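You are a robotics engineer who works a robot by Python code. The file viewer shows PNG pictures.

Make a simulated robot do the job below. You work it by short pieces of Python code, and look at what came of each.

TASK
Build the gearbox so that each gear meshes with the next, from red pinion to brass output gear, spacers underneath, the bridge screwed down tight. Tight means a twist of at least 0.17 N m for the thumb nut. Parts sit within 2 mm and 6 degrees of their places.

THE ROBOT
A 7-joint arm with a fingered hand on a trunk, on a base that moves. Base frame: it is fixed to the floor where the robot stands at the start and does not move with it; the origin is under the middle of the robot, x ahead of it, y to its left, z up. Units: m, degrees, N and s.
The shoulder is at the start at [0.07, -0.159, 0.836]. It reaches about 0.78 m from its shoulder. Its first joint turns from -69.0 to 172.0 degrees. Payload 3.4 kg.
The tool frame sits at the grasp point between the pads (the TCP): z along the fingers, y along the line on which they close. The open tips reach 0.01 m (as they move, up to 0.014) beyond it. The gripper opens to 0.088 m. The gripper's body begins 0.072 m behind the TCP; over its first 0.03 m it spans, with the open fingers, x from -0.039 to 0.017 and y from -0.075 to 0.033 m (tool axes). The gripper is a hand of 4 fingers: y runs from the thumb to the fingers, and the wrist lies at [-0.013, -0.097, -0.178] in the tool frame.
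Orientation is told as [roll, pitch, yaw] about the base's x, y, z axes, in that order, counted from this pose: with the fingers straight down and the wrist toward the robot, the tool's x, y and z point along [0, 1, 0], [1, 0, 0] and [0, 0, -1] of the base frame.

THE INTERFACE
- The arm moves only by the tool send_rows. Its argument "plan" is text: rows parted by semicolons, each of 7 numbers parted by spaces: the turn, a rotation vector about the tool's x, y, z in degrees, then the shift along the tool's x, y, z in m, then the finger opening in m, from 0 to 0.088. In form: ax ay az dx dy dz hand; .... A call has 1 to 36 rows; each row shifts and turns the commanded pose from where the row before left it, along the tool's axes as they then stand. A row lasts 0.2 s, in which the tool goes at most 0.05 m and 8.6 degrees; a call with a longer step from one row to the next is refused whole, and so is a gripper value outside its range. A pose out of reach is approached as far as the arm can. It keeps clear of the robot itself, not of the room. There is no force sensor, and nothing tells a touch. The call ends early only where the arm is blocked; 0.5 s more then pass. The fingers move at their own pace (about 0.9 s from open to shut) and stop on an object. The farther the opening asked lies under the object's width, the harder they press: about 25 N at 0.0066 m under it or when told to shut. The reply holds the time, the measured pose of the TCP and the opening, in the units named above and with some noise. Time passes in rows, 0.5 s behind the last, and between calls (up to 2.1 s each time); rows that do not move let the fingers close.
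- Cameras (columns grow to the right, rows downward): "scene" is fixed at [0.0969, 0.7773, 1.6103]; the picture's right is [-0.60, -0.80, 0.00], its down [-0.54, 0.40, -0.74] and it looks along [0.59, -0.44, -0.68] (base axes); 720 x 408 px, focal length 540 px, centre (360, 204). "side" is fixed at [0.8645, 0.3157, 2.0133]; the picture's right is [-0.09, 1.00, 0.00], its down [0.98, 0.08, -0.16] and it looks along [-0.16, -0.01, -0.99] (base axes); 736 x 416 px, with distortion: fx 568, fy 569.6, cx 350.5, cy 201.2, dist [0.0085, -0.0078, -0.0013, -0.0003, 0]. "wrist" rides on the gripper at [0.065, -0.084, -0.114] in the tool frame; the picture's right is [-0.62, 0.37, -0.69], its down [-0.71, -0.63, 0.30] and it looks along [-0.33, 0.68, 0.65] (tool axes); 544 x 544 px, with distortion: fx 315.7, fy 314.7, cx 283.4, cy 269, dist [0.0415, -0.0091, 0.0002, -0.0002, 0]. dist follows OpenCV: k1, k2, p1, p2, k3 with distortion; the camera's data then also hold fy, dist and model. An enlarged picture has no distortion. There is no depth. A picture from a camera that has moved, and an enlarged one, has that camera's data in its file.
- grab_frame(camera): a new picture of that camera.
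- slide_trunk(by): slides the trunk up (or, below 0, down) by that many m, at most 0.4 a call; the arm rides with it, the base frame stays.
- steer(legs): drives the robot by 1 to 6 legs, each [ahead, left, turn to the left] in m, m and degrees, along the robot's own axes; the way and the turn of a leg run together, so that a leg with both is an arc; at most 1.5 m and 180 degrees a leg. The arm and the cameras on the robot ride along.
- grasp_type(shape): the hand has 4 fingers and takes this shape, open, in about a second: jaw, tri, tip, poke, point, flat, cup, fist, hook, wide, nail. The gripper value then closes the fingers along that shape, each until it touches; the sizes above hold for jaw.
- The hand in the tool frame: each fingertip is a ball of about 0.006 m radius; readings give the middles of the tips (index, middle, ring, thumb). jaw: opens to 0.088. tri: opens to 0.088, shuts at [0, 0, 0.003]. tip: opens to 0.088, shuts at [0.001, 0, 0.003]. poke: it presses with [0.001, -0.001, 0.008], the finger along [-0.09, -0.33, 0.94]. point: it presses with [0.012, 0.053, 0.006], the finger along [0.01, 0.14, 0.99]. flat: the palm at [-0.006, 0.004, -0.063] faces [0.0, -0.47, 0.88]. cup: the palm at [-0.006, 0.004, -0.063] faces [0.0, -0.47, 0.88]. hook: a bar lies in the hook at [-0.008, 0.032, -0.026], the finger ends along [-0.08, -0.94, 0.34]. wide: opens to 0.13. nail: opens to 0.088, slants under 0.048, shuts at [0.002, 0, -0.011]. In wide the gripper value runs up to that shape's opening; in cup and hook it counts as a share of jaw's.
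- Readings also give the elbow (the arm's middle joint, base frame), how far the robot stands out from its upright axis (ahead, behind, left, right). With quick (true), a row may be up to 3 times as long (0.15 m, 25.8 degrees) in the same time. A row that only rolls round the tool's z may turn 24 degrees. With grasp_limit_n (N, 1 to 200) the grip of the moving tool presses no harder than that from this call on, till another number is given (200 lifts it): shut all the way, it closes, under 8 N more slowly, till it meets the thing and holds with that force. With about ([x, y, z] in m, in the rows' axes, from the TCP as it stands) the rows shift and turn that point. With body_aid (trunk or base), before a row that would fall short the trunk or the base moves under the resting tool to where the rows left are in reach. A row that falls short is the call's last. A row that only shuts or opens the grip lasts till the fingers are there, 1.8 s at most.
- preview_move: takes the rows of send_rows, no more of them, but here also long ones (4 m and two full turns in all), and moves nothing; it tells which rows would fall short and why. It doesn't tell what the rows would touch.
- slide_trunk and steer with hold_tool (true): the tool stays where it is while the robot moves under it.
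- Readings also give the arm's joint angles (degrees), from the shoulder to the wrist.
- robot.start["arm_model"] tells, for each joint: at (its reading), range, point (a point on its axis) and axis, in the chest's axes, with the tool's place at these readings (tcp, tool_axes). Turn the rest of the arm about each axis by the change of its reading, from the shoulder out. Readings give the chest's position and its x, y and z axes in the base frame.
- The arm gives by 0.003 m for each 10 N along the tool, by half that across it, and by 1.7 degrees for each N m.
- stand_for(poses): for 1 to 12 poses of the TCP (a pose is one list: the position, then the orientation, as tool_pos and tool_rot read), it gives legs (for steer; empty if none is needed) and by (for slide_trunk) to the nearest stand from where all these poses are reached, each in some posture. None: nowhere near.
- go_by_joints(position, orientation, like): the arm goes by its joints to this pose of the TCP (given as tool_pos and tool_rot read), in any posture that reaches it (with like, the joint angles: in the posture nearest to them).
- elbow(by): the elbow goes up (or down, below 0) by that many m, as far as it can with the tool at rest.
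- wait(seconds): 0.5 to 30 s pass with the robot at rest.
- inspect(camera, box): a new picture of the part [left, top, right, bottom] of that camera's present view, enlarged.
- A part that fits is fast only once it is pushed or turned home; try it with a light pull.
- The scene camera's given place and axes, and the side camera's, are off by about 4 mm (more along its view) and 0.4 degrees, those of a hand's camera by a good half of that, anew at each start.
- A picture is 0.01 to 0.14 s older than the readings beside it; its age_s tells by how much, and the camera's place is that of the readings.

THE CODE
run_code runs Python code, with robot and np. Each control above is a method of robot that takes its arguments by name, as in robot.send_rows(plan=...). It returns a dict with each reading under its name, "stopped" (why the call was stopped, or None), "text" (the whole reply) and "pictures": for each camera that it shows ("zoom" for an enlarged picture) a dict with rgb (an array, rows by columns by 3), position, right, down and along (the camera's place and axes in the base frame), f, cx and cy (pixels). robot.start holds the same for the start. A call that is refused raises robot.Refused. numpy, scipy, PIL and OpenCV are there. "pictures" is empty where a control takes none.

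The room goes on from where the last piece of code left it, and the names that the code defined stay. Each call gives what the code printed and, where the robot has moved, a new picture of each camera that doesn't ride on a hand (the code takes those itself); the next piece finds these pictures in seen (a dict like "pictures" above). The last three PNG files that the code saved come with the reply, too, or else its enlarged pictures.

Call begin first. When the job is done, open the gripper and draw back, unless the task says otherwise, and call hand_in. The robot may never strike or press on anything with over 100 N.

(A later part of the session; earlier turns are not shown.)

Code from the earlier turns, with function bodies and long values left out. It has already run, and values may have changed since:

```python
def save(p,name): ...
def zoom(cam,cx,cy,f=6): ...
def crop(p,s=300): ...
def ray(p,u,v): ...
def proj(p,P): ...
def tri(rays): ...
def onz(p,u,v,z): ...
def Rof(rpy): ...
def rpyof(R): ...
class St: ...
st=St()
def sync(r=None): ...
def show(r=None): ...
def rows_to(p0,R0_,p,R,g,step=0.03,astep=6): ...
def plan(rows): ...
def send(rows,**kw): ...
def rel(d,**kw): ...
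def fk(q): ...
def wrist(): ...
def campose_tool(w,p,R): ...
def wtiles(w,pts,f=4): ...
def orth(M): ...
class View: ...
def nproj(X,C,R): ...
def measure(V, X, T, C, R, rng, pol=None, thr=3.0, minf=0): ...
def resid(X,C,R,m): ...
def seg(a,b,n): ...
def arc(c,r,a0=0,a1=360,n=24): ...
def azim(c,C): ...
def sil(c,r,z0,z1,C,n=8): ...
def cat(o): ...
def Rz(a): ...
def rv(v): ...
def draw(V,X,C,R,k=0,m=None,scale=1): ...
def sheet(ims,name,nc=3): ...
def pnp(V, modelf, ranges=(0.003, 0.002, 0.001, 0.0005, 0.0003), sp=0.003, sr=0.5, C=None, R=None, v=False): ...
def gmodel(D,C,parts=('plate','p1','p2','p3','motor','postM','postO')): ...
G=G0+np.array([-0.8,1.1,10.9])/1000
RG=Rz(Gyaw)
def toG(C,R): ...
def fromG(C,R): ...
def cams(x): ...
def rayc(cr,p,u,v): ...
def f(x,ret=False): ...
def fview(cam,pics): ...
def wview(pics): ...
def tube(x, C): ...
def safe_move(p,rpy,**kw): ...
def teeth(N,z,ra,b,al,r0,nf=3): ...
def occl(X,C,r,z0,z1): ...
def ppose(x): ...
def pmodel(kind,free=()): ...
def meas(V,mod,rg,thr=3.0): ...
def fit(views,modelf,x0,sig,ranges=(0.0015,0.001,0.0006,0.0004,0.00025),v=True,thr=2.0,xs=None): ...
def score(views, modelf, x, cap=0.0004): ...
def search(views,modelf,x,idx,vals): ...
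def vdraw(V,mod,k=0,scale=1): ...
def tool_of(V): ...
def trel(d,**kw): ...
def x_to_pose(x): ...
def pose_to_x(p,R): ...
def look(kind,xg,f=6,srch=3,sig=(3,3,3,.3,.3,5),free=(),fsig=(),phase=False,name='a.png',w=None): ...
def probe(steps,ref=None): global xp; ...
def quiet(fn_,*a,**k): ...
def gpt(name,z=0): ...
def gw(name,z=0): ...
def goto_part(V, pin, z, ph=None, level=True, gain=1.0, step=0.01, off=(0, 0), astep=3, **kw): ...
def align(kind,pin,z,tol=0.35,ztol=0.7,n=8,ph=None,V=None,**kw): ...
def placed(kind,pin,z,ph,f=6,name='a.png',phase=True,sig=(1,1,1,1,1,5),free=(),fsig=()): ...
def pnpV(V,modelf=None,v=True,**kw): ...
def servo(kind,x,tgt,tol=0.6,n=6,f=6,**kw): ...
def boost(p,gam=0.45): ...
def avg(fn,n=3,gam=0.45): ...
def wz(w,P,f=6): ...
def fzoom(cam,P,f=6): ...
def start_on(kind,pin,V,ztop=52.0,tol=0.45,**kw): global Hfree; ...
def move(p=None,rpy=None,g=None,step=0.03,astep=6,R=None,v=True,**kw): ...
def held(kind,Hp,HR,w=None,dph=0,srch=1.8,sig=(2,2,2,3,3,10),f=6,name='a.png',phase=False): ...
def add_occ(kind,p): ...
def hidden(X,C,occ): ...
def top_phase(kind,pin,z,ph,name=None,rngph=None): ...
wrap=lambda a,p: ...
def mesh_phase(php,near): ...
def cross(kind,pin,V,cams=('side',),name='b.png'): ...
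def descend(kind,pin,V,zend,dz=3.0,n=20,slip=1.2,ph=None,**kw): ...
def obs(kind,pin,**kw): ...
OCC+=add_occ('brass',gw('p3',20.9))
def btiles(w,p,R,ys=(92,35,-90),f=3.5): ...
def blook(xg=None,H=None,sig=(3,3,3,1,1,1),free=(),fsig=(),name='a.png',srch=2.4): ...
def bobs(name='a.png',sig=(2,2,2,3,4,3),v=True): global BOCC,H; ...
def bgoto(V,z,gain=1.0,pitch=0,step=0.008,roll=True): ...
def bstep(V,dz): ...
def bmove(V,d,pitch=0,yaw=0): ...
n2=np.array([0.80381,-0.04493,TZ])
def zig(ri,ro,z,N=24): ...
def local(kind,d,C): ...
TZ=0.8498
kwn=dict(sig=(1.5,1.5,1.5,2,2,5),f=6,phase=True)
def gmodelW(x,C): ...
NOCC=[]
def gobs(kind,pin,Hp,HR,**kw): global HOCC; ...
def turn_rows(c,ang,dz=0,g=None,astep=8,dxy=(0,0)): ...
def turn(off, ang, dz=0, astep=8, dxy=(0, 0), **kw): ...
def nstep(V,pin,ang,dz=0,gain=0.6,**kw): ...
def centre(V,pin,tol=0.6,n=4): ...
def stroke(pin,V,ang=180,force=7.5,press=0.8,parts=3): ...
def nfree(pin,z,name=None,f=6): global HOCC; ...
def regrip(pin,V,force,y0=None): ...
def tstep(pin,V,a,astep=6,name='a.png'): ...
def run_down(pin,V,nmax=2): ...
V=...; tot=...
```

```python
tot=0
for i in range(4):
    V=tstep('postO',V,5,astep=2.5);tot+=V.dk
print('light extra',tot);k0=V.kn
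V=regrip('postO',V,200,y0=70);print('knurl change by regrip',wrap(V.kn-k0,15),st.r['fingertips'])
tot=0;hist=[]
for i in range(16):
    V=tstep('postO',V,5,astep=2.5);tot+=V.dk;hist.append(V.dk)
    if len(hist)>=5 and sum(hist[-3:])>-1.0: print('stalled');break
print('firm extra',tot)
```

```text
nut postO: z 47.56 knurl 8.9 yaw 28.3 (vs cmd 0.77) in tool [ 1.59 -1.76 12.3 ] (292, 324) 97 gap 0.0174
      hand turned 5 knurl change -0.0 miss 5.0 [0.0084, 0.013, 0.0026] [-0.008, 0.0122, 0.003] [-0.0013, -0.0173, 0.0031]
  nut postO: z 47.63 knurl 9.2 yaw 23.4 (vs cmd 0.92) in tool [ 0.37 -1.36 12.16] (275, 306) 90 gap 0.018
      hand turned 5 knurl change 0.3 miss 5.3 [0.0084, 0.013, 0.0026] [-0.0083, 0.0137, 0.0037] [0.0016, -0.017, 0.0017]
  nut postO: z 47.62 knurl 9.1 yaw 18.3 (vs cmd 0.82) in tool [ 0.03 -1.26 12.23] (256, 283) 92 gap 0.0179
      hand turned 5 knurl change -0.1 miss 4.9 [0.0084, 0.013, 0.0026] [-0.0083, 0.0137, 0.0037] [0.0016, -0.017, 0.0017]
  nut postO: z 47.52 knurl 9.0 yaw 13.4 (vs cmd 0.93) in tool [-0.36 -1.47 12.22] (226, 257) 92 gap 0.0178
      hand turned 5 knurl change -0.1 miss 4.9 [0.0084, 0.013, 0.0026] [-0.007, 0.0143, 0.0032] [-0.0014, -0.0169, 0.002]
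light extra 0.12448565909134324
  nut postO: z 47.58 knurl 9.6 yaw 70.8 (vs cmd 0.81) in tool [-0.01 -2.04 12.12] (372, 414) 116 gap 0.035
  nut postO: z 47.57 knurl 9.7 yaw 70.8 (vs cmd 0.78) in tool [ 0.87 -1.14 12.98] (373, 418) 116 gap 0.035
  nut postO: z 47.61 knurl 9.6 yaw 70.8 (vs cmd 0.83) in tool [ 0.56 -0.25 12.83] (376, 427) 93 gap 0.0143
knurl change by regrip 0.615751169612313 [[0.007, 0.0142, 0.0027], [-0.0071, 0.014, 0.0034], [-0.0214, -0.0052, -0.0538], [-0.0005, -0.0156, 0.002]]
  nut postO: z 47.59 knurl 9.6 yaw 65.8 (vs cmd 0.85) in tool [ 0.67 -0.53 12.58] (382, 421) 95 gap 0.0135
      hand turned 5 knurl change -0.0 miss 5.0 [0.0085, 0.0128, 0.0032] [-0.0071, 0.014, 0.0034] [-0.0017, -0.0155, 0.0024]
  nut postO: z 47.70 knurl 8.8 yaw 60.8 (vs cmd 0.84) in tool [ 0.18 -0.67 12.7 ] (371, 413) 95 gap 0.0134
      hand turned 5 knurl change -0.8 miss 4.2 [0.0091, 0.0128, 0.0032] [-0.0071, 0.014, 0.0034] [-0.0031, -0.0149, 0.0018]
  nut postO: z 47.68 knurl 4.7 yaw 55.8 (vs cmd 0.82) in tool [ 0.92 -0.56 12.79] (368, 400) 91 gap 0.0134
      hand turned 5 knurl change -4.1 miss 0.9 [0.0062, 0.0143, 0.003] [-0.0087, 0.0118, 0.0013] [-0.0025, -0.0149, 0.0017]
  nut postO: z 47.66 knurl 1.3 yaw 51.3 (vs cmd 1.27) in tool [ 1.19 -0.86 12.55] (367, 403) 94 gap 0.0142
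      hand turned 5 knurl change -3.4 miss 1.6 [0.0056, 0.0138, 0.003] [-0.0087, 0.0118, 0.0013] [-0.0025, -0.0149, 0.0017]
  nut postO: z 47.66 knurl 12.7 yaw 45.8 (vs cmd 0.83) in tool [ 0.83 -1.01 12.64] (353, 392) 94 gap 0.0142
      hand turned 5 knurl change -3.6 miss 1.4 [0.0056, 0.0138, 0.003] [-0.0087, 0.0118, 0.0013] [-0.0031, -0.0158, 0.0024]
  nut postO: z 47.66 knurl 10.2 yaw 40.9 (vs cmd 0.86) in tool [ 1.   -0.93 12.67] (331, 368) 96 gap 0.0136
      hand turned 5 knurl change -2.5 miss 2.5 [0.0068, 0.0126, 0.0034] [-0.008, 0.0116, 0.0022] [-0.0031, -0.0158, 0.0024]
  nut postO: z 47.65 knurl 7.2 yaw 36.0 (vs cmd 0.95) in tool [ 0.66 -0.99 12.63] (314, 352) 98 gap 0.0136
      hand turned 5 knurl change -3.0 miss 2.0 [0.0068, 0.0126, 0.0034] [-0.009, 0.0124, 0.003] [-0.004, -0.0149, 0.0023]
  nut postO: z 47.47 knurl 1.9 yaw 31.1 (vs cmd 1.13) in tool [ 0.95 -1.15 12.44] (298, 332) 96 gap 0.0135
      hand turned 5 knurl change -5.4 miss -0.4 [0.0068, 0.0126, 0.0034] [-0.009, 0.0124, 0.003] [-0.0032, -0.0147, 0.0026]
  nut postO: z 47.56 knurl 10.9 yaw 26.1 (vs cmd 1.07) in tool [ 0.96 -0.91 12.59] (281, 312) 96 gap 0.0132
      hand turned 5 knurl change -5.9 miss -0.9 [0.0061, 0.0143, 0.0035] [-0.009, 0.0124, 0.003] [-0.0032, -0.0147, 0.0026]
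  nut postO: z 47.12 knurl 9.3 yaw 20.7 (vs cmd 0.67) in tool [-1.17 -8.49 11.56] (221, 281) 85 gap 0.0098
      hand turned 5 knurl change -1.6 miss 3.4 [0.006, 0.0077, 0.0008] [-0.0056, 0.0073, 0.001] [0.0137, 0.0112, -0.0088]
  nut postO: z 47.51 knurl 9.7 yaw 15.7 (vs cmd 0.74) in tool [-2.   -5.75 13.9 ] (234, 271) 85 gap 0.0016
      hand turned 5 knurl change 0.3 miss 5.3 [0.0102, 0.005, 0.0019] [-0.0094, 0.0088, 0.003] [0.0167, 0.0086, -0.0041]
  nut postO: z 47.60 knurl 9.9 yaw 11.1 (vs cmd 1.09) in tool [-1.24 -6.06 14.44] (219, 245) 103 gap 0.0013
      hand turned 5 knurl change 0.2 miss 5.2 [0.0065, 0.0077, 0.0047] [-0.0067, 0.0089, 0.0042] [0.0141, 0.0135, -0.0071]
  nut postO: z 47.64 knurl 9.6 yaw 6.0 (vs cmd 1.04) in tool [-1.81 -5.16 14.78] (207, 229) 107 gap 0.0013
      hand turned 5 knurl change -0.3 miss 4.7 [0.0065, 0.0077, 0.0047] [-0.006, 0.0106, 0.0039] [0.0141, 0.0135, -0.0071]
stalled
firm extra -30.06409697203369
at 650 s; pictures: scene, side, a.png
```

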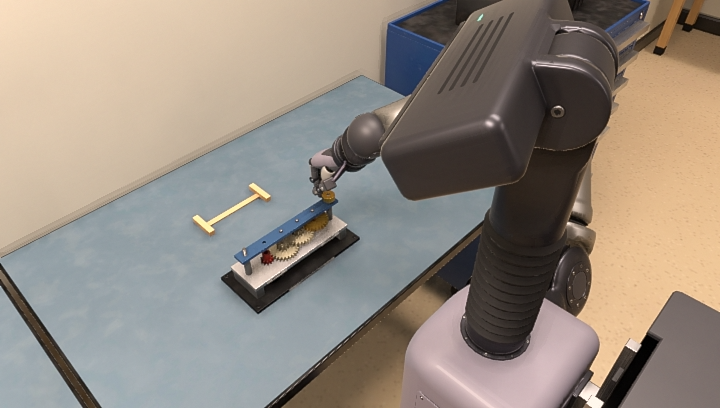

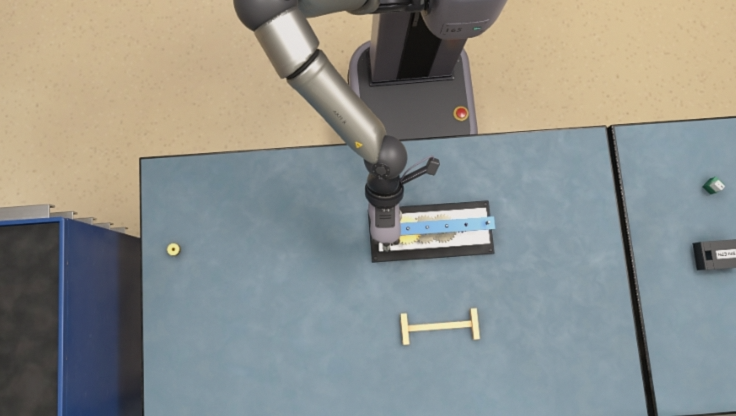

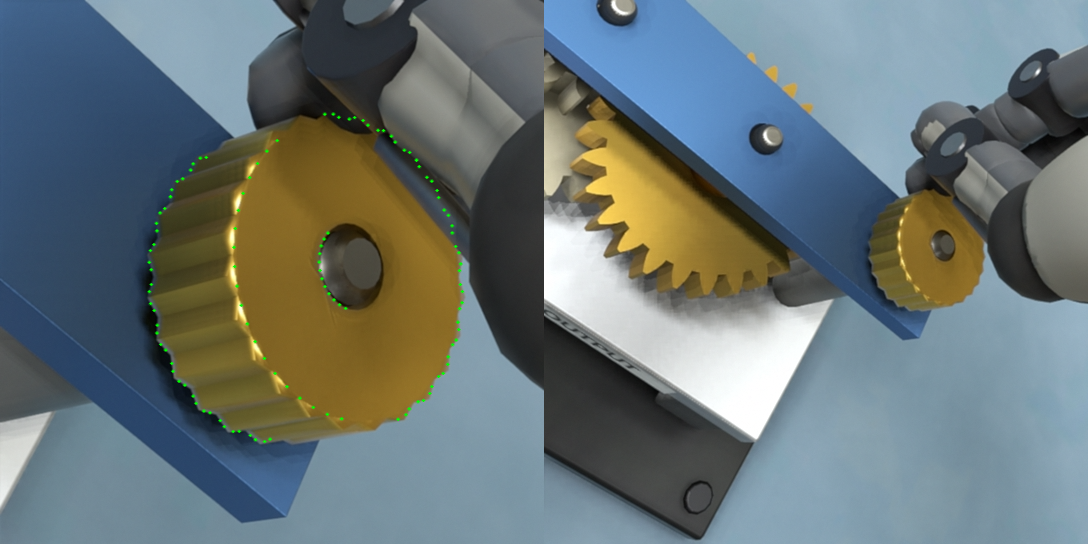

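```python
print(st.r['text'])
rel(st.R@np.array([0,0.002,0])+[0,0,0.022],step=0.004,grasp_limit_n=7.5)
move(g=0.036);st.r=robot.wait(seconds=0.5);print(st.r['fingertips'])
V=nfree('postO',47.6,name='a.png')
```

```text
time: 649.9
tool_pos: [0.7404, 0.3787, 0.9513]
tool_rot: [0.3, -0.7, 6.1]
finger_gap: 0.0013
shape: tri
fingertips: [[0.0065, 0.0077, 0.0047], [-0.006, 0.0106, 0.0039], [-0.0209, -0.0018, -0.0547], [0.0141, 0.0135, -0.0071]]
joint angles: [154.3, 44.1, 21.4, 121.6, -101.1, -40.6, 74.7]
elbow: [0.4563, 0.1614, 1.2613]
joints allow a turn about the tool's z of: [200.0, -210.0]
trunk travel left (down, up): [-0.708, 0.132]
robot x, y, heading: [0.2131, 0.4703, 9.9]
stands out: [0.543, 0.258, 0.247, 0.422]
chest position: [0.2222, 0.4705, 1.0847]
chest axes: [[0.9849, 0.1733, -0.0064], [-0.1733, 0.9849, 0.0], [0.0063, 0.0011, 1.0]]
t 651.7 pos [0.731, 0.3739, 0.9719] rot [0.1, -0.2, 5.7] gap 0.0001 | cmd [0.7353 0.3753 0.9697] [0. 0. 5.] | q [157.1, 44.1, 21.8, 121.1, -95.2, -42.6, 70.1] elb [0.4449, 0.1583, 1.2664] stop None
t 652.8 pos [0.7313, 0.3739, 0.9719] rot [0.1, 0.0, 5.6] gap 0.0343 | cmd [0.7353 0.3753 0.9697] [0. 0. 5.] | q [157.1, 44.1, 21.8, 121.1, -95.2, -42.6, 70.1] elb [0.4481, 0.1571, 1.2662] stop None
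[[0.0072, 0.0237, 0.0032], [-0.0064, 0.0242, 0.0027], [-0.0218, -0.0067, -0.0456], [-0.0005, -0.025, 0.0029]]
  nut postO: z 47.52 knurl 9.6 yaw 5.7 (vs cmd 0.69) in tool [ 1.56  4.33 34.51] (210, 232) 114 gap 0.0347
at 653 s; pictures: scene, side, a.png
```

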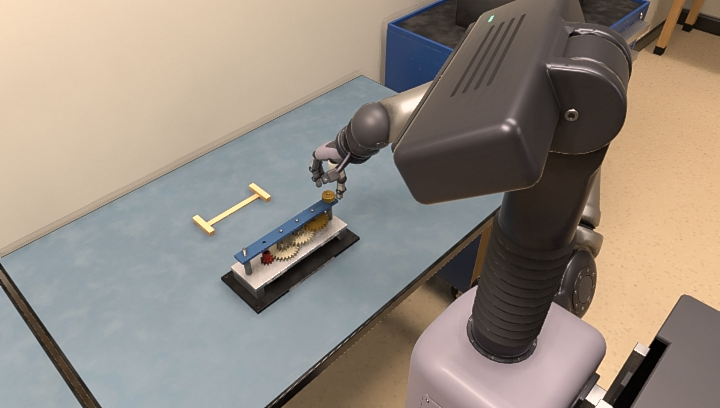

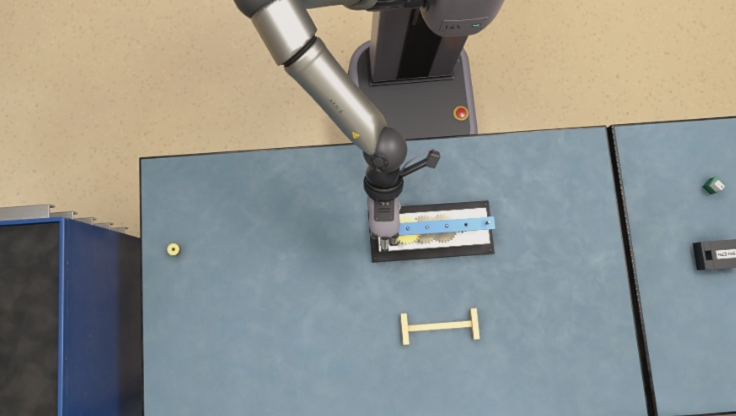

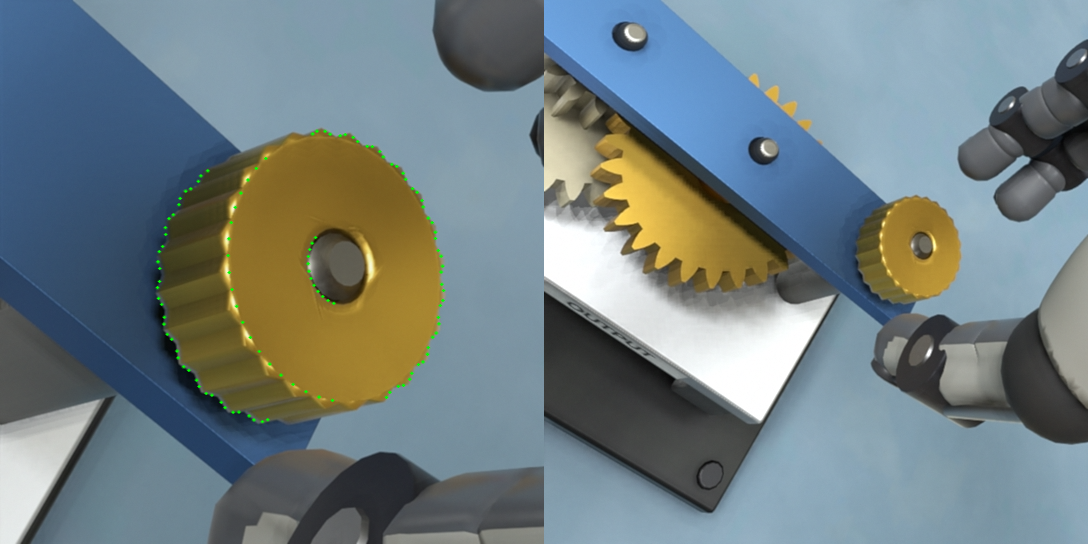

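```python
NT=np.array([0.45,-1.0,11.6])/1000
e=V.pt-NT;trel([e[0],e[1],0],v=False);trel([0,0,e[2]-0.002],step=0.004,v=False);V=nfree('postO',47.6)
def twist(pin,V,y0,steps,force=200,a=4.0):
    V=regrip(pin,V,force,y0=y0);k0=V.kn;tot=0;base=V.dyaw;hist=[]
    for i in range(steps):
        V=quiet(tstep,pin,V,a,astep=2.0);tot+=V.dk;hist.append(V.dk);th=st.r['fingertips'][3]
        print(f'     step {i}: nut {V.dk:.1f} dyaw {V.dyaw:.2f} thumb',th,'gap',st.r['finger_gap'],'in tool',(V.pt*1000).round(1))
        if th[1]>-0.011 or th[2]<-0.001 or abs(th[0])>0.0065: print('thumb slipping');break
        if i>=4 and sum(hist[-2:])>-0.6: print('stalled');break
    A=V
    if th[1]>-0.008: raise RuntimeError('popped')
    move(g=0.036,v=False);st.r=robot.wait(seconds=0.5);V=quiet(nfree,pin,V.e[2],name='a.png')
    d=A.tR.T@(V.tp-A.tp)*1000
    print(f'  => nut turned {tot+wrap(V.kn-A.kn,15):.1f}; spring-back yaw {A.yaw-V.yaw:.2f} deg = {(A.yaw-V.yaw)/1.7:.2f} Nm; shift on release',d.round(2),'z',round(V.e[2],2),'knurl',round(V.kn,1))
    return V
V=twist('postO',V,60,7)
```

```text
nut postO: z 47.63 knurl 9.7 yaw 5.6 (vs cmd 0.64) in tool [ 1.29 -1.54 15.17] (205, 226) 115 gap 0.0347
  nut postO: z 47.69 knurl 9.7 yaw 60.6 (vs cmd 0.60) in tool [ 1.66 -1.56 15.56] (371, 411) 116 gap 0.0347
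  nut postO: z 47.65 knurl 9.7 yaw 60.7 (vs cmd 0.67) in tool [-0.68 -0.95 11.2 ] (369, 405) 115 gap 0.0347
  nut postO: z 47.61 knurl 9.8 yaw 60.7 (vs cmd 0.72) in tool [ 0.1  -0.61 11.19] (375, 415) 114 gap 0.0347
  nut postO: z 47.70 knurl 9.8 yaw 60.6 (vs cmd 0.55) in tool [ 0.03  0.36 11.01] (371, 413) 86 gap 0.0156
     step 0: nut 0.1 dyaw 0.74 thumb [-0.0001, -0.0155, 0.0018] gap 0.0151 in tool [ 0.2 -0.1 10.8]
     step 1: nut -0.1 dyaw 0.70 thumb [-0.0012, -0.0146, 0.0029] gap 0.015 in tool [ 0.  0. 11.]
     step 2: nut -0.1 dyaw 0.88 thumb [-0.002, -0.0147, 0.0023] gap 0.0146 in tool [ 0. -0. 11.]
     step 3: nut -0.5 dyaw 1.11 thumb [-0.002, -0.0147, 0.0023] gap 0.014 in tool [-0.3 -0.5 11.2]
     step 4: nut -0.2 dyaw 1.22 thumb [-0.0034, -0.0143, 0.0017] gap 0.0139 in tool [-0.3 -0.5 11.1]
     step 5: nut -2.6 dyaw 1.02 thumb [-0.0025, -0.0161, 0.0024] gap 0.0139 in tool [ 0.2 -1.2 11.2]
     step 6: nut -4.5 dyaw 1.27 thumb [-0.0009, -0.0161, 0.0036] gap 0.014 in tool [ 0.6 -1.4 11.1]
  => nut turned -7.2; spring-back yaw 0.59 deg = 0.35 Nm; shift on release [-1.64  2.82  0.09] z 47.43 knurl 2.6
at 670 s; pictures: scene, side, a.png
```

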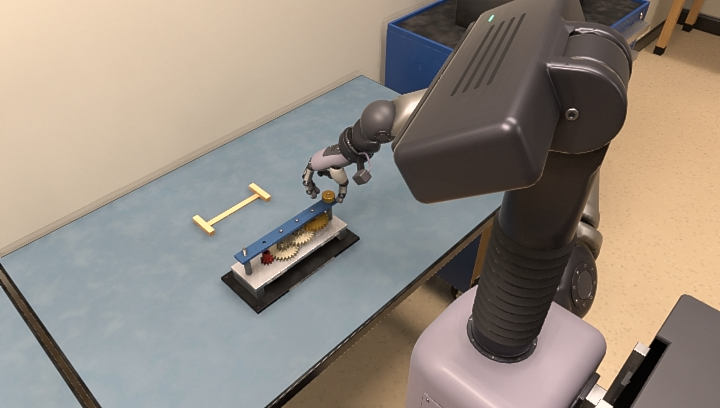

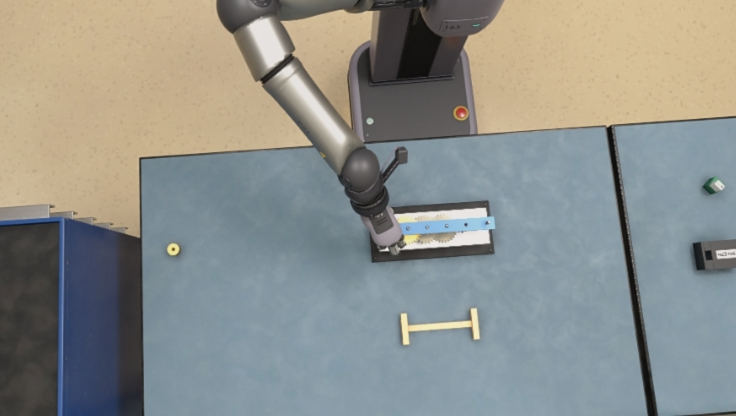

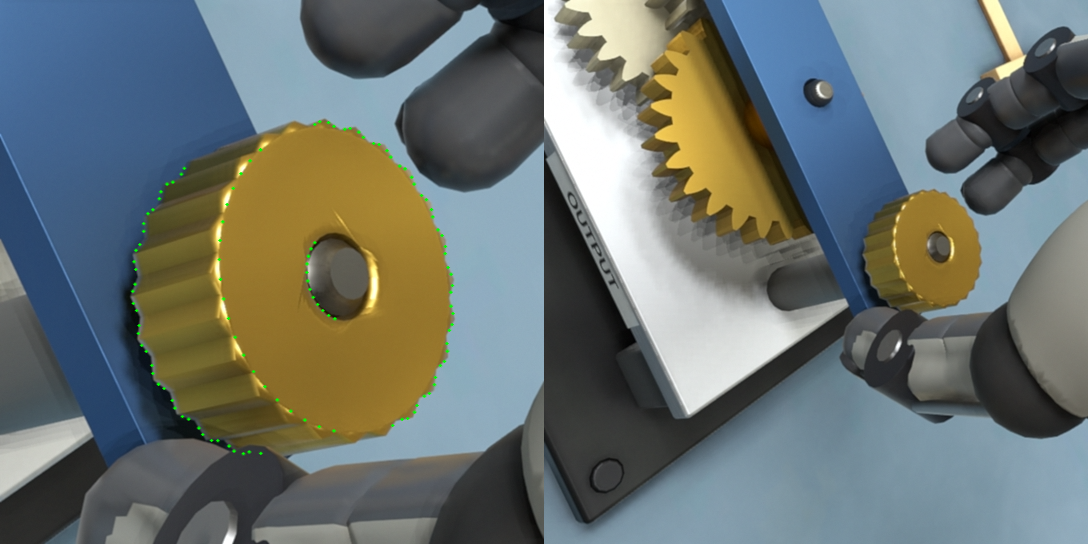

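```python
LG=0.0
def tstep(pin,V,a,astep=6,name='a.png'):
    ef=V.tp+V.tR@NT-V.p;k0=V.kn
    turn(NT,-a,dz=-a/360/1000*(LG>0),astep=astep,dxy=-LG*ef[:2]);V=nfree(pin,V.e[2],name=name)
    V.dk=wrap(V.kn-k0,15);V.miss=wrap(V.kn-(k0-a),15);print('      hand turned',a,'knurl change',round(V.dk,1),'miss',round(V.miss,1),st.r['fingertips'][0],st.r['fingertips'][1],st.r['fingertips'][3])
    return V
NT=np.array([0.3,-0.5,11.4])/1000
V=twist('postO',V,60,7)
```

```text
nut postO: z 47.66 knurl 2.8 yaw 60.5 (vs cmd 0.52) in tool [ 2.51 -2.89 11.79] (371, 410) 116 gap 0.0353
  nut postO: z 47.65 knurl 2.8 yaw 60.5 (vs cmd 0.51) in tool [ 1.2  -0.53 10.95] (378, 415) 116 gap 0.0353
  nut postO: z 47.65 knurl 2.8 yaw 60.5 (vs cmd 0.49) in tool [ 0.29 -0.37 11.13] (374, 412) 116 gap 0.0353
  nut postO: z 47.71 knurl 2.5 yaw 60.6 (vs cmd 0.62) in tool [-0.61 -0.23 10.96] (372, 415) 91 gap 0.0152
     step 0: nut -0.1 dyaw 0.65 thumb [-0.0017, -0.0149, 0.0023] gap 0.0143 in tool [ 0.2 -0.2 10.9]
     step 1: nut -0.0 dyaw 0.97 thumb [-0.0017, -0.0149, 0.0023] gap 0.0143 in tool [ 0.2 -0.3 11.1]
     step 2: nut -0.8 dyaw 1.03 thumb [0.0002, -0.0159, 0.0022] gap 0.0142 in tool [ 0.1 -1.4 10.9]
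     step 3: nut 0.7 dyaw 1.06 thumb [-0.001, -0.0155, 0.0015] gap 0.0138 in tool [-0.5 -1.  11.2]
     step 4: nut -0.2 dyaw 1.09 thumb [-0.0024, -0.0155, 0.001] gap 0.0137 in tool [-1.  -0.9 11.5]
stalled
  => nut turned 0.1; spring-back yaw 0.30 deg = 0.18 Nm; shift on release [-0.42  0.42 -0.7 ] z 47.69 knurl 2.6
at 681 s; pictures: scene, side, a.png
```

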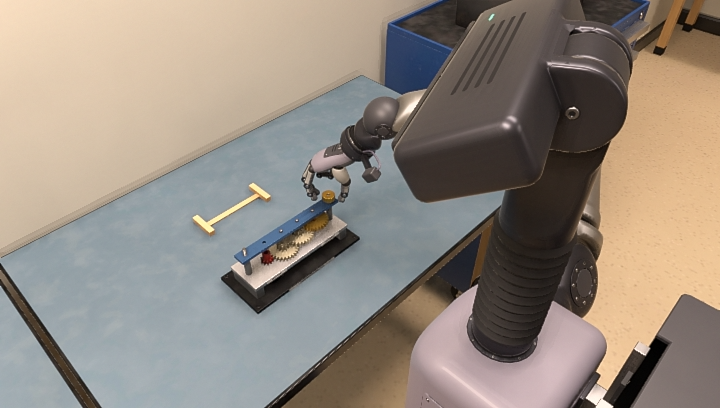

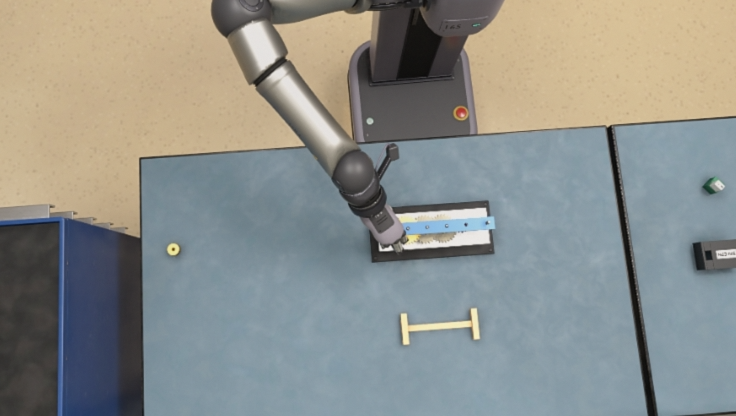

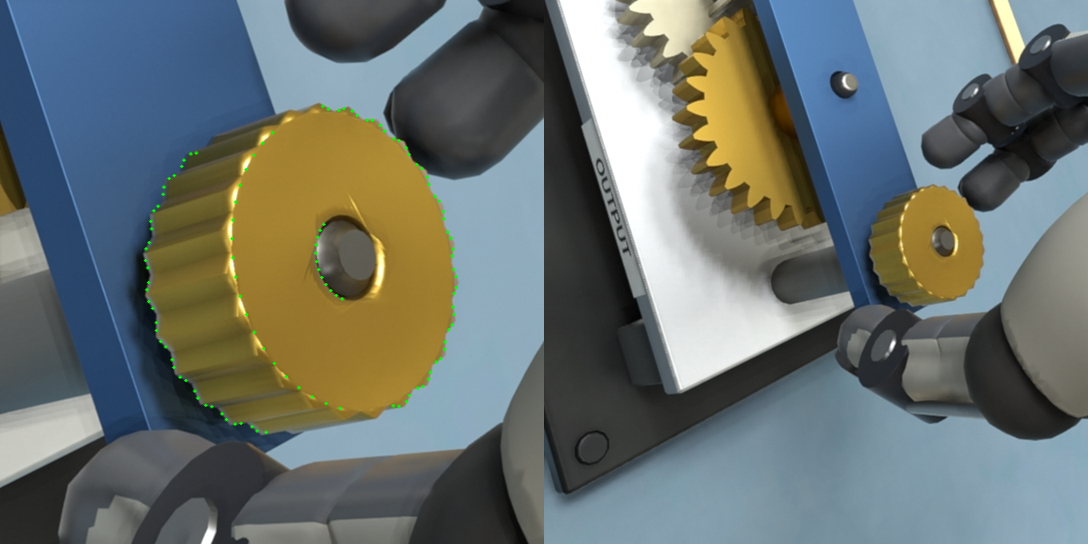

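```python
def twist(pin,V,y0,steps,force=200,a=4.0,minstep=7):
    V=regrip(pin,V,force,y0=y0);k0=V.kn;tot=0;base=V.dyaw;hist=[]
    for i in range(steps):
        V=quiet(tstep,pin,V,a,astep=2.0);tot+=V.dk;hist.append(V.dk);th=st.r['fingertips'][3]
        print(f'     step {i}: nut {V.dk:.1f} dyaw {V.dyaw:.2f} thumb',th,'gap',st.r['finger_gap'],'in tool',(V.pt*1000).round(1))
        if th[1]>-0.012 or th[2]<-0.0005 or abs(th[0])>0.006: print('thumb slipping');break
        if i>=minstep and sum(hist[-2:])>-0.6: print('stalled');break
    A=V
    if th[1]>-0.008: raise RuntimeError('popped')
    move(g=0.036,v=False);st.r=robot.wait(seconds=0.5);V=quiet(nfree,pin,V.e[2],name='a.png')
    d=A.tR.T@(V.tp-A.tp)*1000
    print(f'  => nut turned {tot+wrap(V.kn-A.kn,15):.1f}; spring-back yaw {A.yaw-V.yaw:.2f} deg = {(A.yaw-V.yaw)/1.7:.2f} Nm; shift on release',d.round(2),'z',round(V.e[2],2),'knurl',round(V.kn,1))
    return V
V=twist('postO',V,65,9)
```

```text
nut postO: z 47.64 knurl 2.6 yaw 65.7 (vs cmd 0.71) in tool [-1.2  -1.33 11.73] (371, 414) 117 gap 0.0368
  nut postO: z 47.63 knurl 2.7 yaw 65.8 (vs cmd 0.82) in tool [ 0.16 -1.12 10.96] (375, 418) 116 gap 0.0368
  nut postO: z 47.61 knurl 2.7 yaw 65.8 (vs cmd 0.81) in tool [ 0.27 -1.01 10.81] (378, 421) 116 gap 0.0368
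  nut postO: z 47.69 knurl 2.5 yaw 65.8 (vs cmd 0.77) in tool [ 0.52  0.05 10.55] (370, 420) 94 gap 0.0165
     step 0: nut -0.0 dyaw 0.86 thumb [-0.0025, -0.0143, 0.0022] gap 0.0153 in tool [-0.2  0.  10.9]
     step 1: nut -0.5 dyaw 1.25 thumb [-0.0028, -0.0146, 0.002] gap 0.0154 in tool [-1.2  0.  11. ]
     step 2: nut -0.1 dyaw 0.98 thumb [-0.0016, -0.0149, 0.0021] gap 0.0153 in tool [ 0.1 -0.  11. ]
     step 3: nut 0.0 dyaw 1.02 thumb [-0.0007, -0.0152, 0.0021] gap 0.0146 in tool [ 2.7 -0.6 10.9]
     step 4: nut -0.0 dyaw 1.05 thumb [-0.0018, -0.0145, 0.0028] gap 0.0142 in tool [ 2.7 -0.7 11.2]
     step 5: nut -0.3 dyaw 1.04 thumb [-0.0018, -0.0145, 0.0028] gap 0.0142 in tool [ 2.5 -0.7 11.1]
     step 6: nut -1.1 dyaw 0.83 thumb [-0.0011, -0.0147, 0.002] gap 0.0139 in tool [ 5.1 -0.8 11. ]
     step 7: nut -0.1 dyaw 0.89 thumb [-0.0011, -0.0137, 0.003] gap 0.0139 in tool [ 6.1 -0.3 10.9]
     step 8: nut 0.8 dyaw 0.80 thumb [-0.001, -0.0136, 0.0022] gap 0.0134 in tool [ 7.6 -0.5 10.5]
stalled
  => nut turned -1.3; spring-back yaw 0.08 deg = 0.05 Nm; shift on release [ 5.65  0.17 -1.3 ] z 47.43 knurl 1.2
at 696 s; pictures: scene, side, a.png
```

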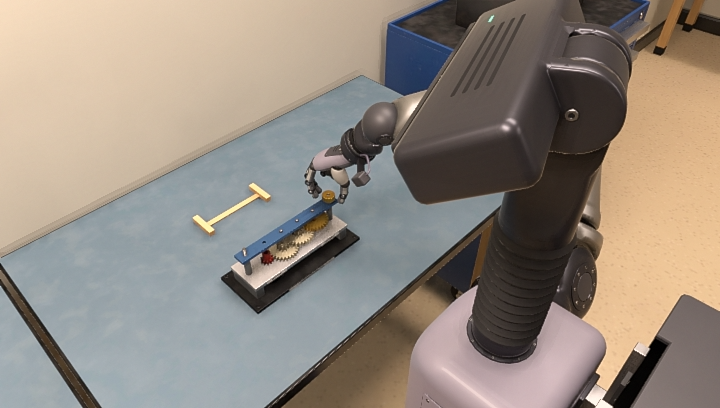

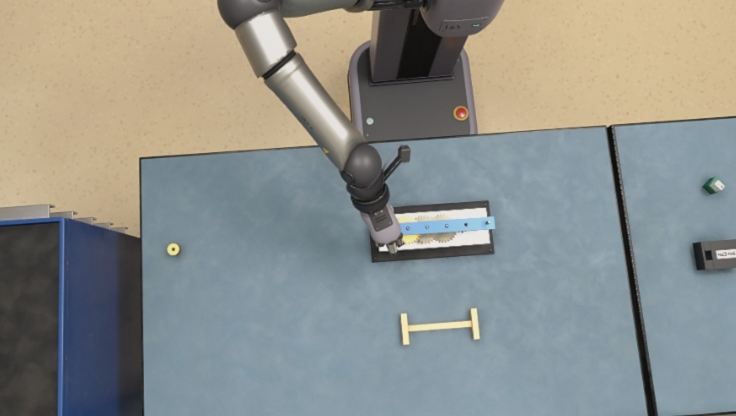

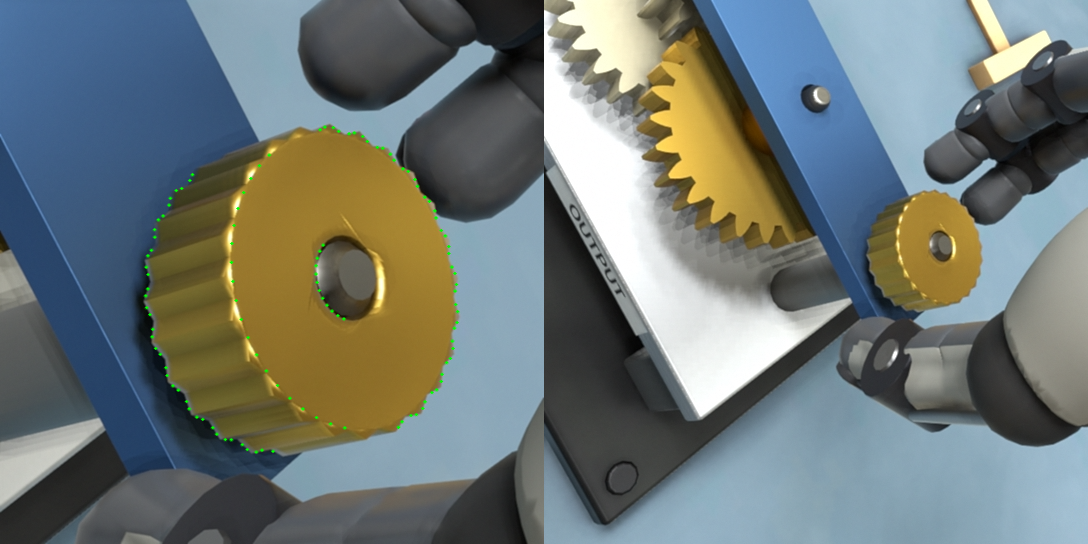

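```python
move(g=0.04,v=False);rel([0,0,0.06],step=0.008)
OCC+=[(gw('postO')[:2],0.013,G[2]+0.05,G[2]+0.064)];NOCC+=[(gw('postO')[:2],0.013,G[2]+0.05,G[2]+0.064)]
safe_move([0.78,0.15,1.02],[0,0,-10],step=0.025,astep=5)
safe_move(n2+[0,0,0.12],[0,0,-35],step=0.025,astep=5)
safe_move(n2+[0,0,0.036],[0,0,-35],step=0.012);robot.wait(seconds=0.5)
USEBR=True
kw=dict(sig=(3,3,0.5,.15,.15,2),srch=4.2,f=6,phase=True)
xs=np.r_[n2[:2]*1000,TZ*1000,0,0,0]
xs,V=servo('n',xs,[0.5,-0.5,24],tol=1.0,**kw)
xs,V=servo('n',xs,[0.5,-0.5,13.2],tol=0.7,**kw)
```

```text
t 698.8 pos [0.7355, 0.3747, 1.0095] rot [0.0, -0.3, 29.6] gap 0.0389 | cmd [0.7404 0.3757 1.0059] [ 0.  0. 29.] | q [158.6, 52.3, 25.4, 113.9, -72.5, -40.5, 23.7] elb [0.4343, 0.1313, 1.2461] stop None
t 701.9 pos [0.778, 0.1492, 1.0238] rot [0.1, -0.3, -9.1] gap 0.0392 | cmd [0.78 0.15 1.02] [  0.   0. -10.] | q [156.1, 79.3, 37.3, 97.0, -99.0, -70.2, 34.3] elb [0.4081, 0.065, 1.141] stop None
t 704.1 pos [0.8039, -0.0448, 0.971] rot [0.0, -0.2, -34.3] gap 0.0392 | cmd [ 0.8038 -0.0449  0.9695] [  0.   0. -35.] | q [141.4, 74.3, 33.8, 61.2, -94.2, -57.4, 30.0] elb [0.4333, 0.0759, 1.137] stop None
t 706.0 pos [0.8048, -0.044, 0.8886] rot [-0.1, -0.3, -34.3] gap 0.0392 | cmd [ 0.8038 -0.0449  0.8855] [  0.   0. -35.] | q [131.8, 75.0, 29.7, 63.0, -93.3, -45.0, 35.6] elb [0.436, 0.0765, 1.1217] stop None
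  servo err [-1.   -1.08 14.88] x [804.34 -45.34 849.4   -0.04  -0.01   6.69] read z 0.8886
  servo err [-1.52 -0.49 -0.56] x [803.44 -45.11 851.32  -0.15  -0.11   6.56] read z 0.8737
  servo err [-0.27 -0.7   0.06] x [803.31 -45.15 850.31  -0.09  -0.05   6.7 ] read z 0.8733
  servo err [-0.3  -0.63 10.97] x [803.36 -45.22 850.19  -0.11  -0.02   6.68] read z 0.8733
  servo err [1.65 1.1  0.66] x [802.41 -45.36 849.68  -0.12  -0.07   6.59] read z 0.8638
  servo err [-0.16 -0.19 -0.68] x [803.38 -45.36 849.88  -0.1   -0.13   6.68] read z 0.862
at 710 s; pictures: scene, side, a.png
```

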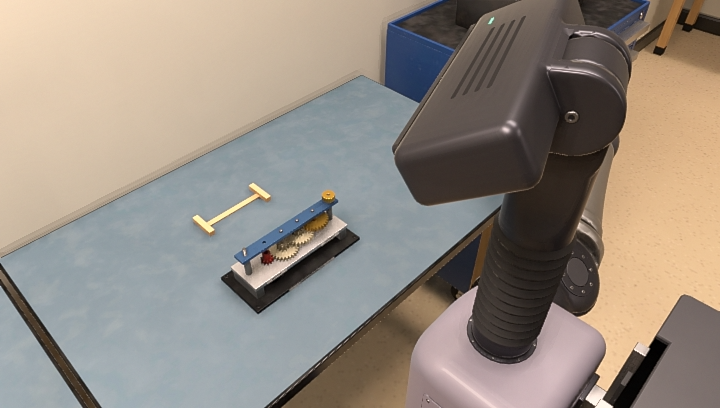

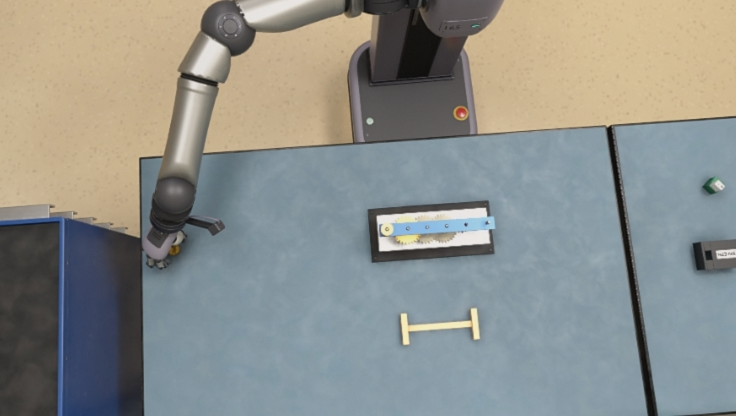

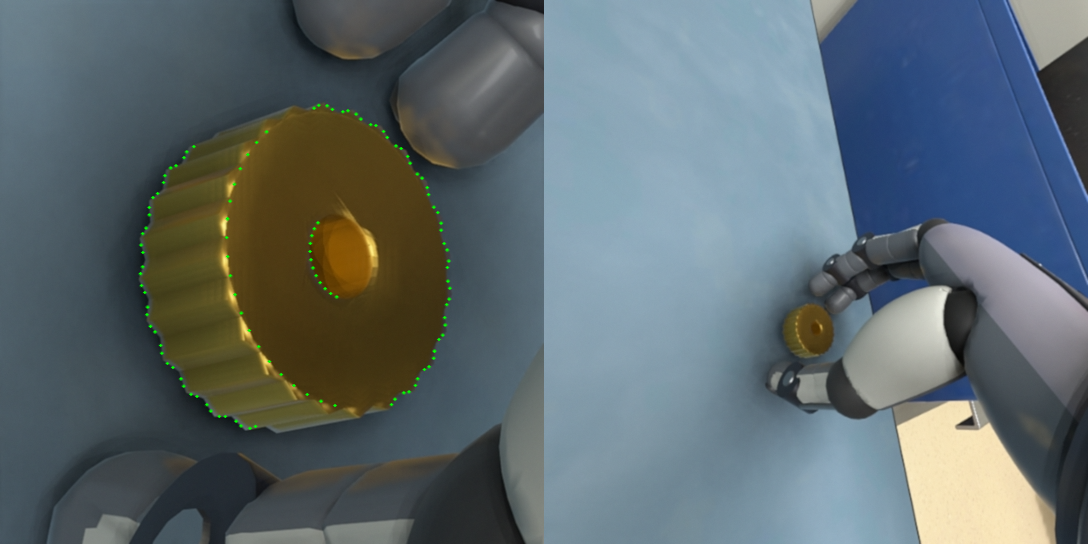

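```python
Hp,HR=V.pt.copy(),V.Rt.copy()
r=move(g=0.0,grasp_limit_n=7.5);r=robot.wait(seconds=1);print(r['finger_gap'],r['fingertips'])
x,V=held('n',Hp,HR,dph=7,f=6,name=None,sig=(2,2,.5,1,1,5));Hp,HR=V.pt.copy(),V.Rt.copy()
r=rel([0,0,0.012],step=0.003)
x,V=held('n',Hp,HR,dph=7,f=6,srch=1.2,sig=(2,2,.5,3,3,5),name=None);Hp,HR=V.pt.copy(),V.Rt.copy()
assert np.linalg.norm(Hp-[0,-0.0015,0.0128])<0.0025
rel([0,0,0.13],step=0.015,v=False)
safe_move([0.76,0.30,1.03],[0,0,5],step=0.02,astep=4)
safe_move(gw('postM',110),[0,0,50],step=0.02,astep=5)
safe_move(gw('postM',95),[0,0,100],step=0.02,astep=5);robot.wait(seconds=0.5)
V=obs('n','postM',v=True,srch=1.0,name=None,**kwn)
goto_part(V,'postM',69);V=obs('n','postM',v=True,**kwn)
```

```text
t 711.4 pos [0.8042, -0.0456, 0.862] rot [-0.1, -0.3, -34.3] gap 0.0192 | cmd [ 0.8022 -0.0453  0.8595] [  0.   0. -35.] | q [127.6, 74.4, 28.5, 62.6, -92.0, -40.4, 37.2] elb [0.4426, 0.0781, 1.1174] stop None
0.0189 [[0.0059, 0.016, 0.0031], [-0.0075, 0.0159, 0.0028], [-0.0204, -0.0046, -0.0542], [-0.0001, -0.0153, 0.0033]]
fit [804.47 -46.46 849.92  -0.4    0.28   3.11] sd [0.06 0.11 0.11 0.13 0.17 0.17] n 92 inl 85
in tool mm [ 0.04  0.68 12.37] axis [-0.42 -0.29]
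t 713.5 pos [0.8036, -0.0457, 0.8745] rot [0.0, -0.3, -34.3] gap 0.0189 | cmd [ 0.8022 -0.0453  0.8715] [  0.   0. -35.] | q [129.7, 74.5, 28.6, 62.6, -92.2, -42.2, 36.3] elb [0.4388, 0.0777, 1.1216] stop None
fit [806.17 -47.45 861.68  -0.62   0.48   2.89] sd [0.05 0.11 0.1  0.12 0.17 0.16] n 93 inl 88
in tool mm [-0.02  0.64 12.35] axis [-0.74 -0.38]
t 719.9 pos [0.7584, 0.3013, 1.0349] rot [0.3, -0.3, 5.4] gap 0.0189 | cmd [0.76 0.3  1.03] [0. 0. 5.] | q [148.8, 67.2, 44.7, 110.0, -92.9, -65.3, 44.4] elb [0.4386, 0.0955, 1.1828] stop None
t 723.4 pos [0.7007, 0.5652, 1.0019] rot [-0.1, -0.4, 50.6] gap 0.0189 | cmd [0.7056 0.5652 0.9993] [ 0.  0. 50.] | q [128.5, 36.1, 61.8, 108.1, -79.8, -44.3, 29.9] elb [0.5298, 0.2192, 1.2246] stop None
t 726.7 pos [0.6995, 0.564, 0.9869] rot [-0.5, -0.1, 100.6] gap 0.0189 | cmd [0.7056 0.5652 0.9843] [  0.   0. 100.] | q [107.3, 35.6, 80.3, 88.6, -51.3, -62.5, -44.8] elb [0.5654, 0.2273, 1.154] stop None
  pnp [-1.18 -0.25 -0.81] [ 0.15 -0.11  0.04] (200, 210)
fit [700.68 565.74 973.77   0.06  -0.03 137.24] sd [0.06 0.11 0.11 0.14 0.16 0.17] n 93 inl 87
  n vs postM: e [-4.82  1.3  84.47] tilt [-0.04 -0.05] ph 128.1 | in tool [-0.13  0.9  12.91] [ 0.6 -0.2] inl (200, 210)
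  pnp [-0.22 -0.11 -1.24] [ 0.24 -0.23 -0.02] (178, 191)
fit [705.11 564.97 958.7    0.09   0.04 137.25] sd [0.06 0.12 0.12 0.14 0.15 0.18] n 91 inl 85
  n vs postM: e [-0.57 -0.16 69.4 ] tilt [ 0.03 -0.1 ] ph 128.1 | in tool [-0.14  0.92 12.96] [ 0.6 -0.2] inl (178, 191)
at 728 s; pictures: scene, side, a.png
```

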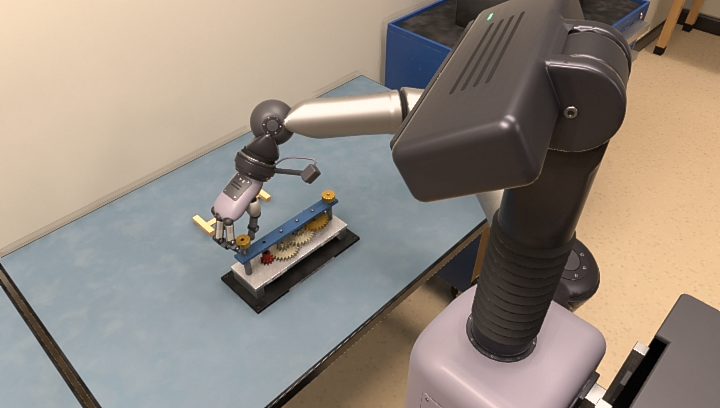

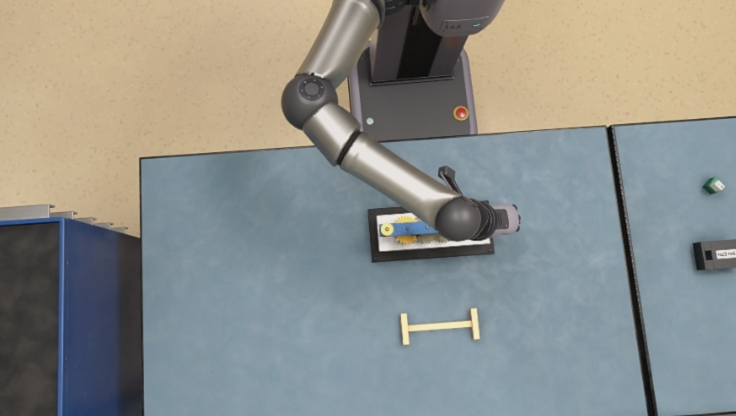

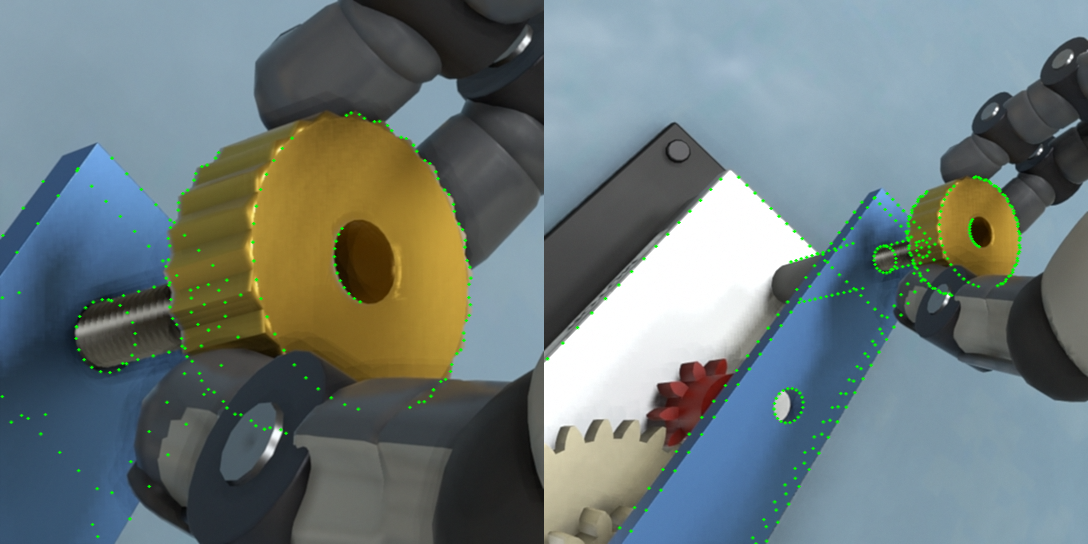

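```python
V,ok=align('n','postM',65.8,V=V,tol=0.5,ztol=0.9,n=8,name=None,**kwn)
Hfree=Hp.copy();lag0=(st.p[2]-V.tp[2])*1000;print('lag0',lag0,ok)
for i in range(12):
    pf=V.tp+V.tR@Hfree;ef=RG.T@(pf-gw('postM'))*1000
    rel(RG@np.array([-0.6*ef[0],-0.6*ef[1],-(2.0 if V.e[2]>54.5 else 1.1)])/1000,v=False);V=obs('n','postM',**kwn)
    lag=(st.p[2]-V.tp[2])*1000-lag0;sl=(V.pt-Hfree)*1000;print('    lag',round(lag,2),'slip',sl.round(2))
    if lag+sl[2]<-1.8 or sl[2]<-0.7: break
```

```text
n vs postM: e [ 0.36  0.26 66.51] tilt [ 0.05 -0.07] ph 128.1 | in tool [-0.06  0.81 12.85] [ 0.7 -0.2] inl (176, 187)
lag0 -3.4255162647401916 True
  n vs postM: e [ 0.14 -0.81 65.39] tilt [ 0.06 -0.1 ] ph 128.0 | in tool [-0.02  0.73 12.74] [ 0.7 -0.2] inl (174, 181)
    lag -0.77 slip [ 0.04 -0.08 -0.11]
  n vs postM: e [-0.05 -0.23 63.29] tilt [ 0.06 -0.06] ph 128.0 | in tool [ 0.01  0.69 12.69] [ 0.7 -0.2] inl (173, 180)
    lag -0.63 slip [ 0.07 -0.12 -0.15]
  n vs postM: e [ 0.25  0.35 61.04] tilt [0.31 0.09] ph 128.0 | in tool [ 0.07  0.69 12.74] [ 0.9 -0.4] inl (165, 171)
    lag -0.42 slip [ 0.13 -0.12 -0.11]
  n vs postM: e [-0.12 -0.52 58.28] tilt [0.08 0.11] ph 128.0 | in tool [ 0.03  0.66 12.73] [ 0.7 -0.4] inl (163, 169)
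    lag 0.34 slip [ 0.1  -0.15 -0.11]
  n vs postM: e [ 0.34 -0.17 56.21] tilt [0.73 0.02] ph 128.0 | in tool [ 0.24  0.67 12.7 ] [ 1.3 -0.3] inl (162, 167)
    lag 0.44 slip [ 0.3  -0.14 -0.15]
  n vs postM: e [ 0.32 -0.45 54.67] tilt [-3.27 -0.29] ph 128.9 | in tool [-0.11  0.18 11.88] [-2.7 -0.1] inl (158, 164)
    lag 0.81 slip [-0.04 -0.63 -0.97]
at 732 s; pictures: scene, side, a.png
```

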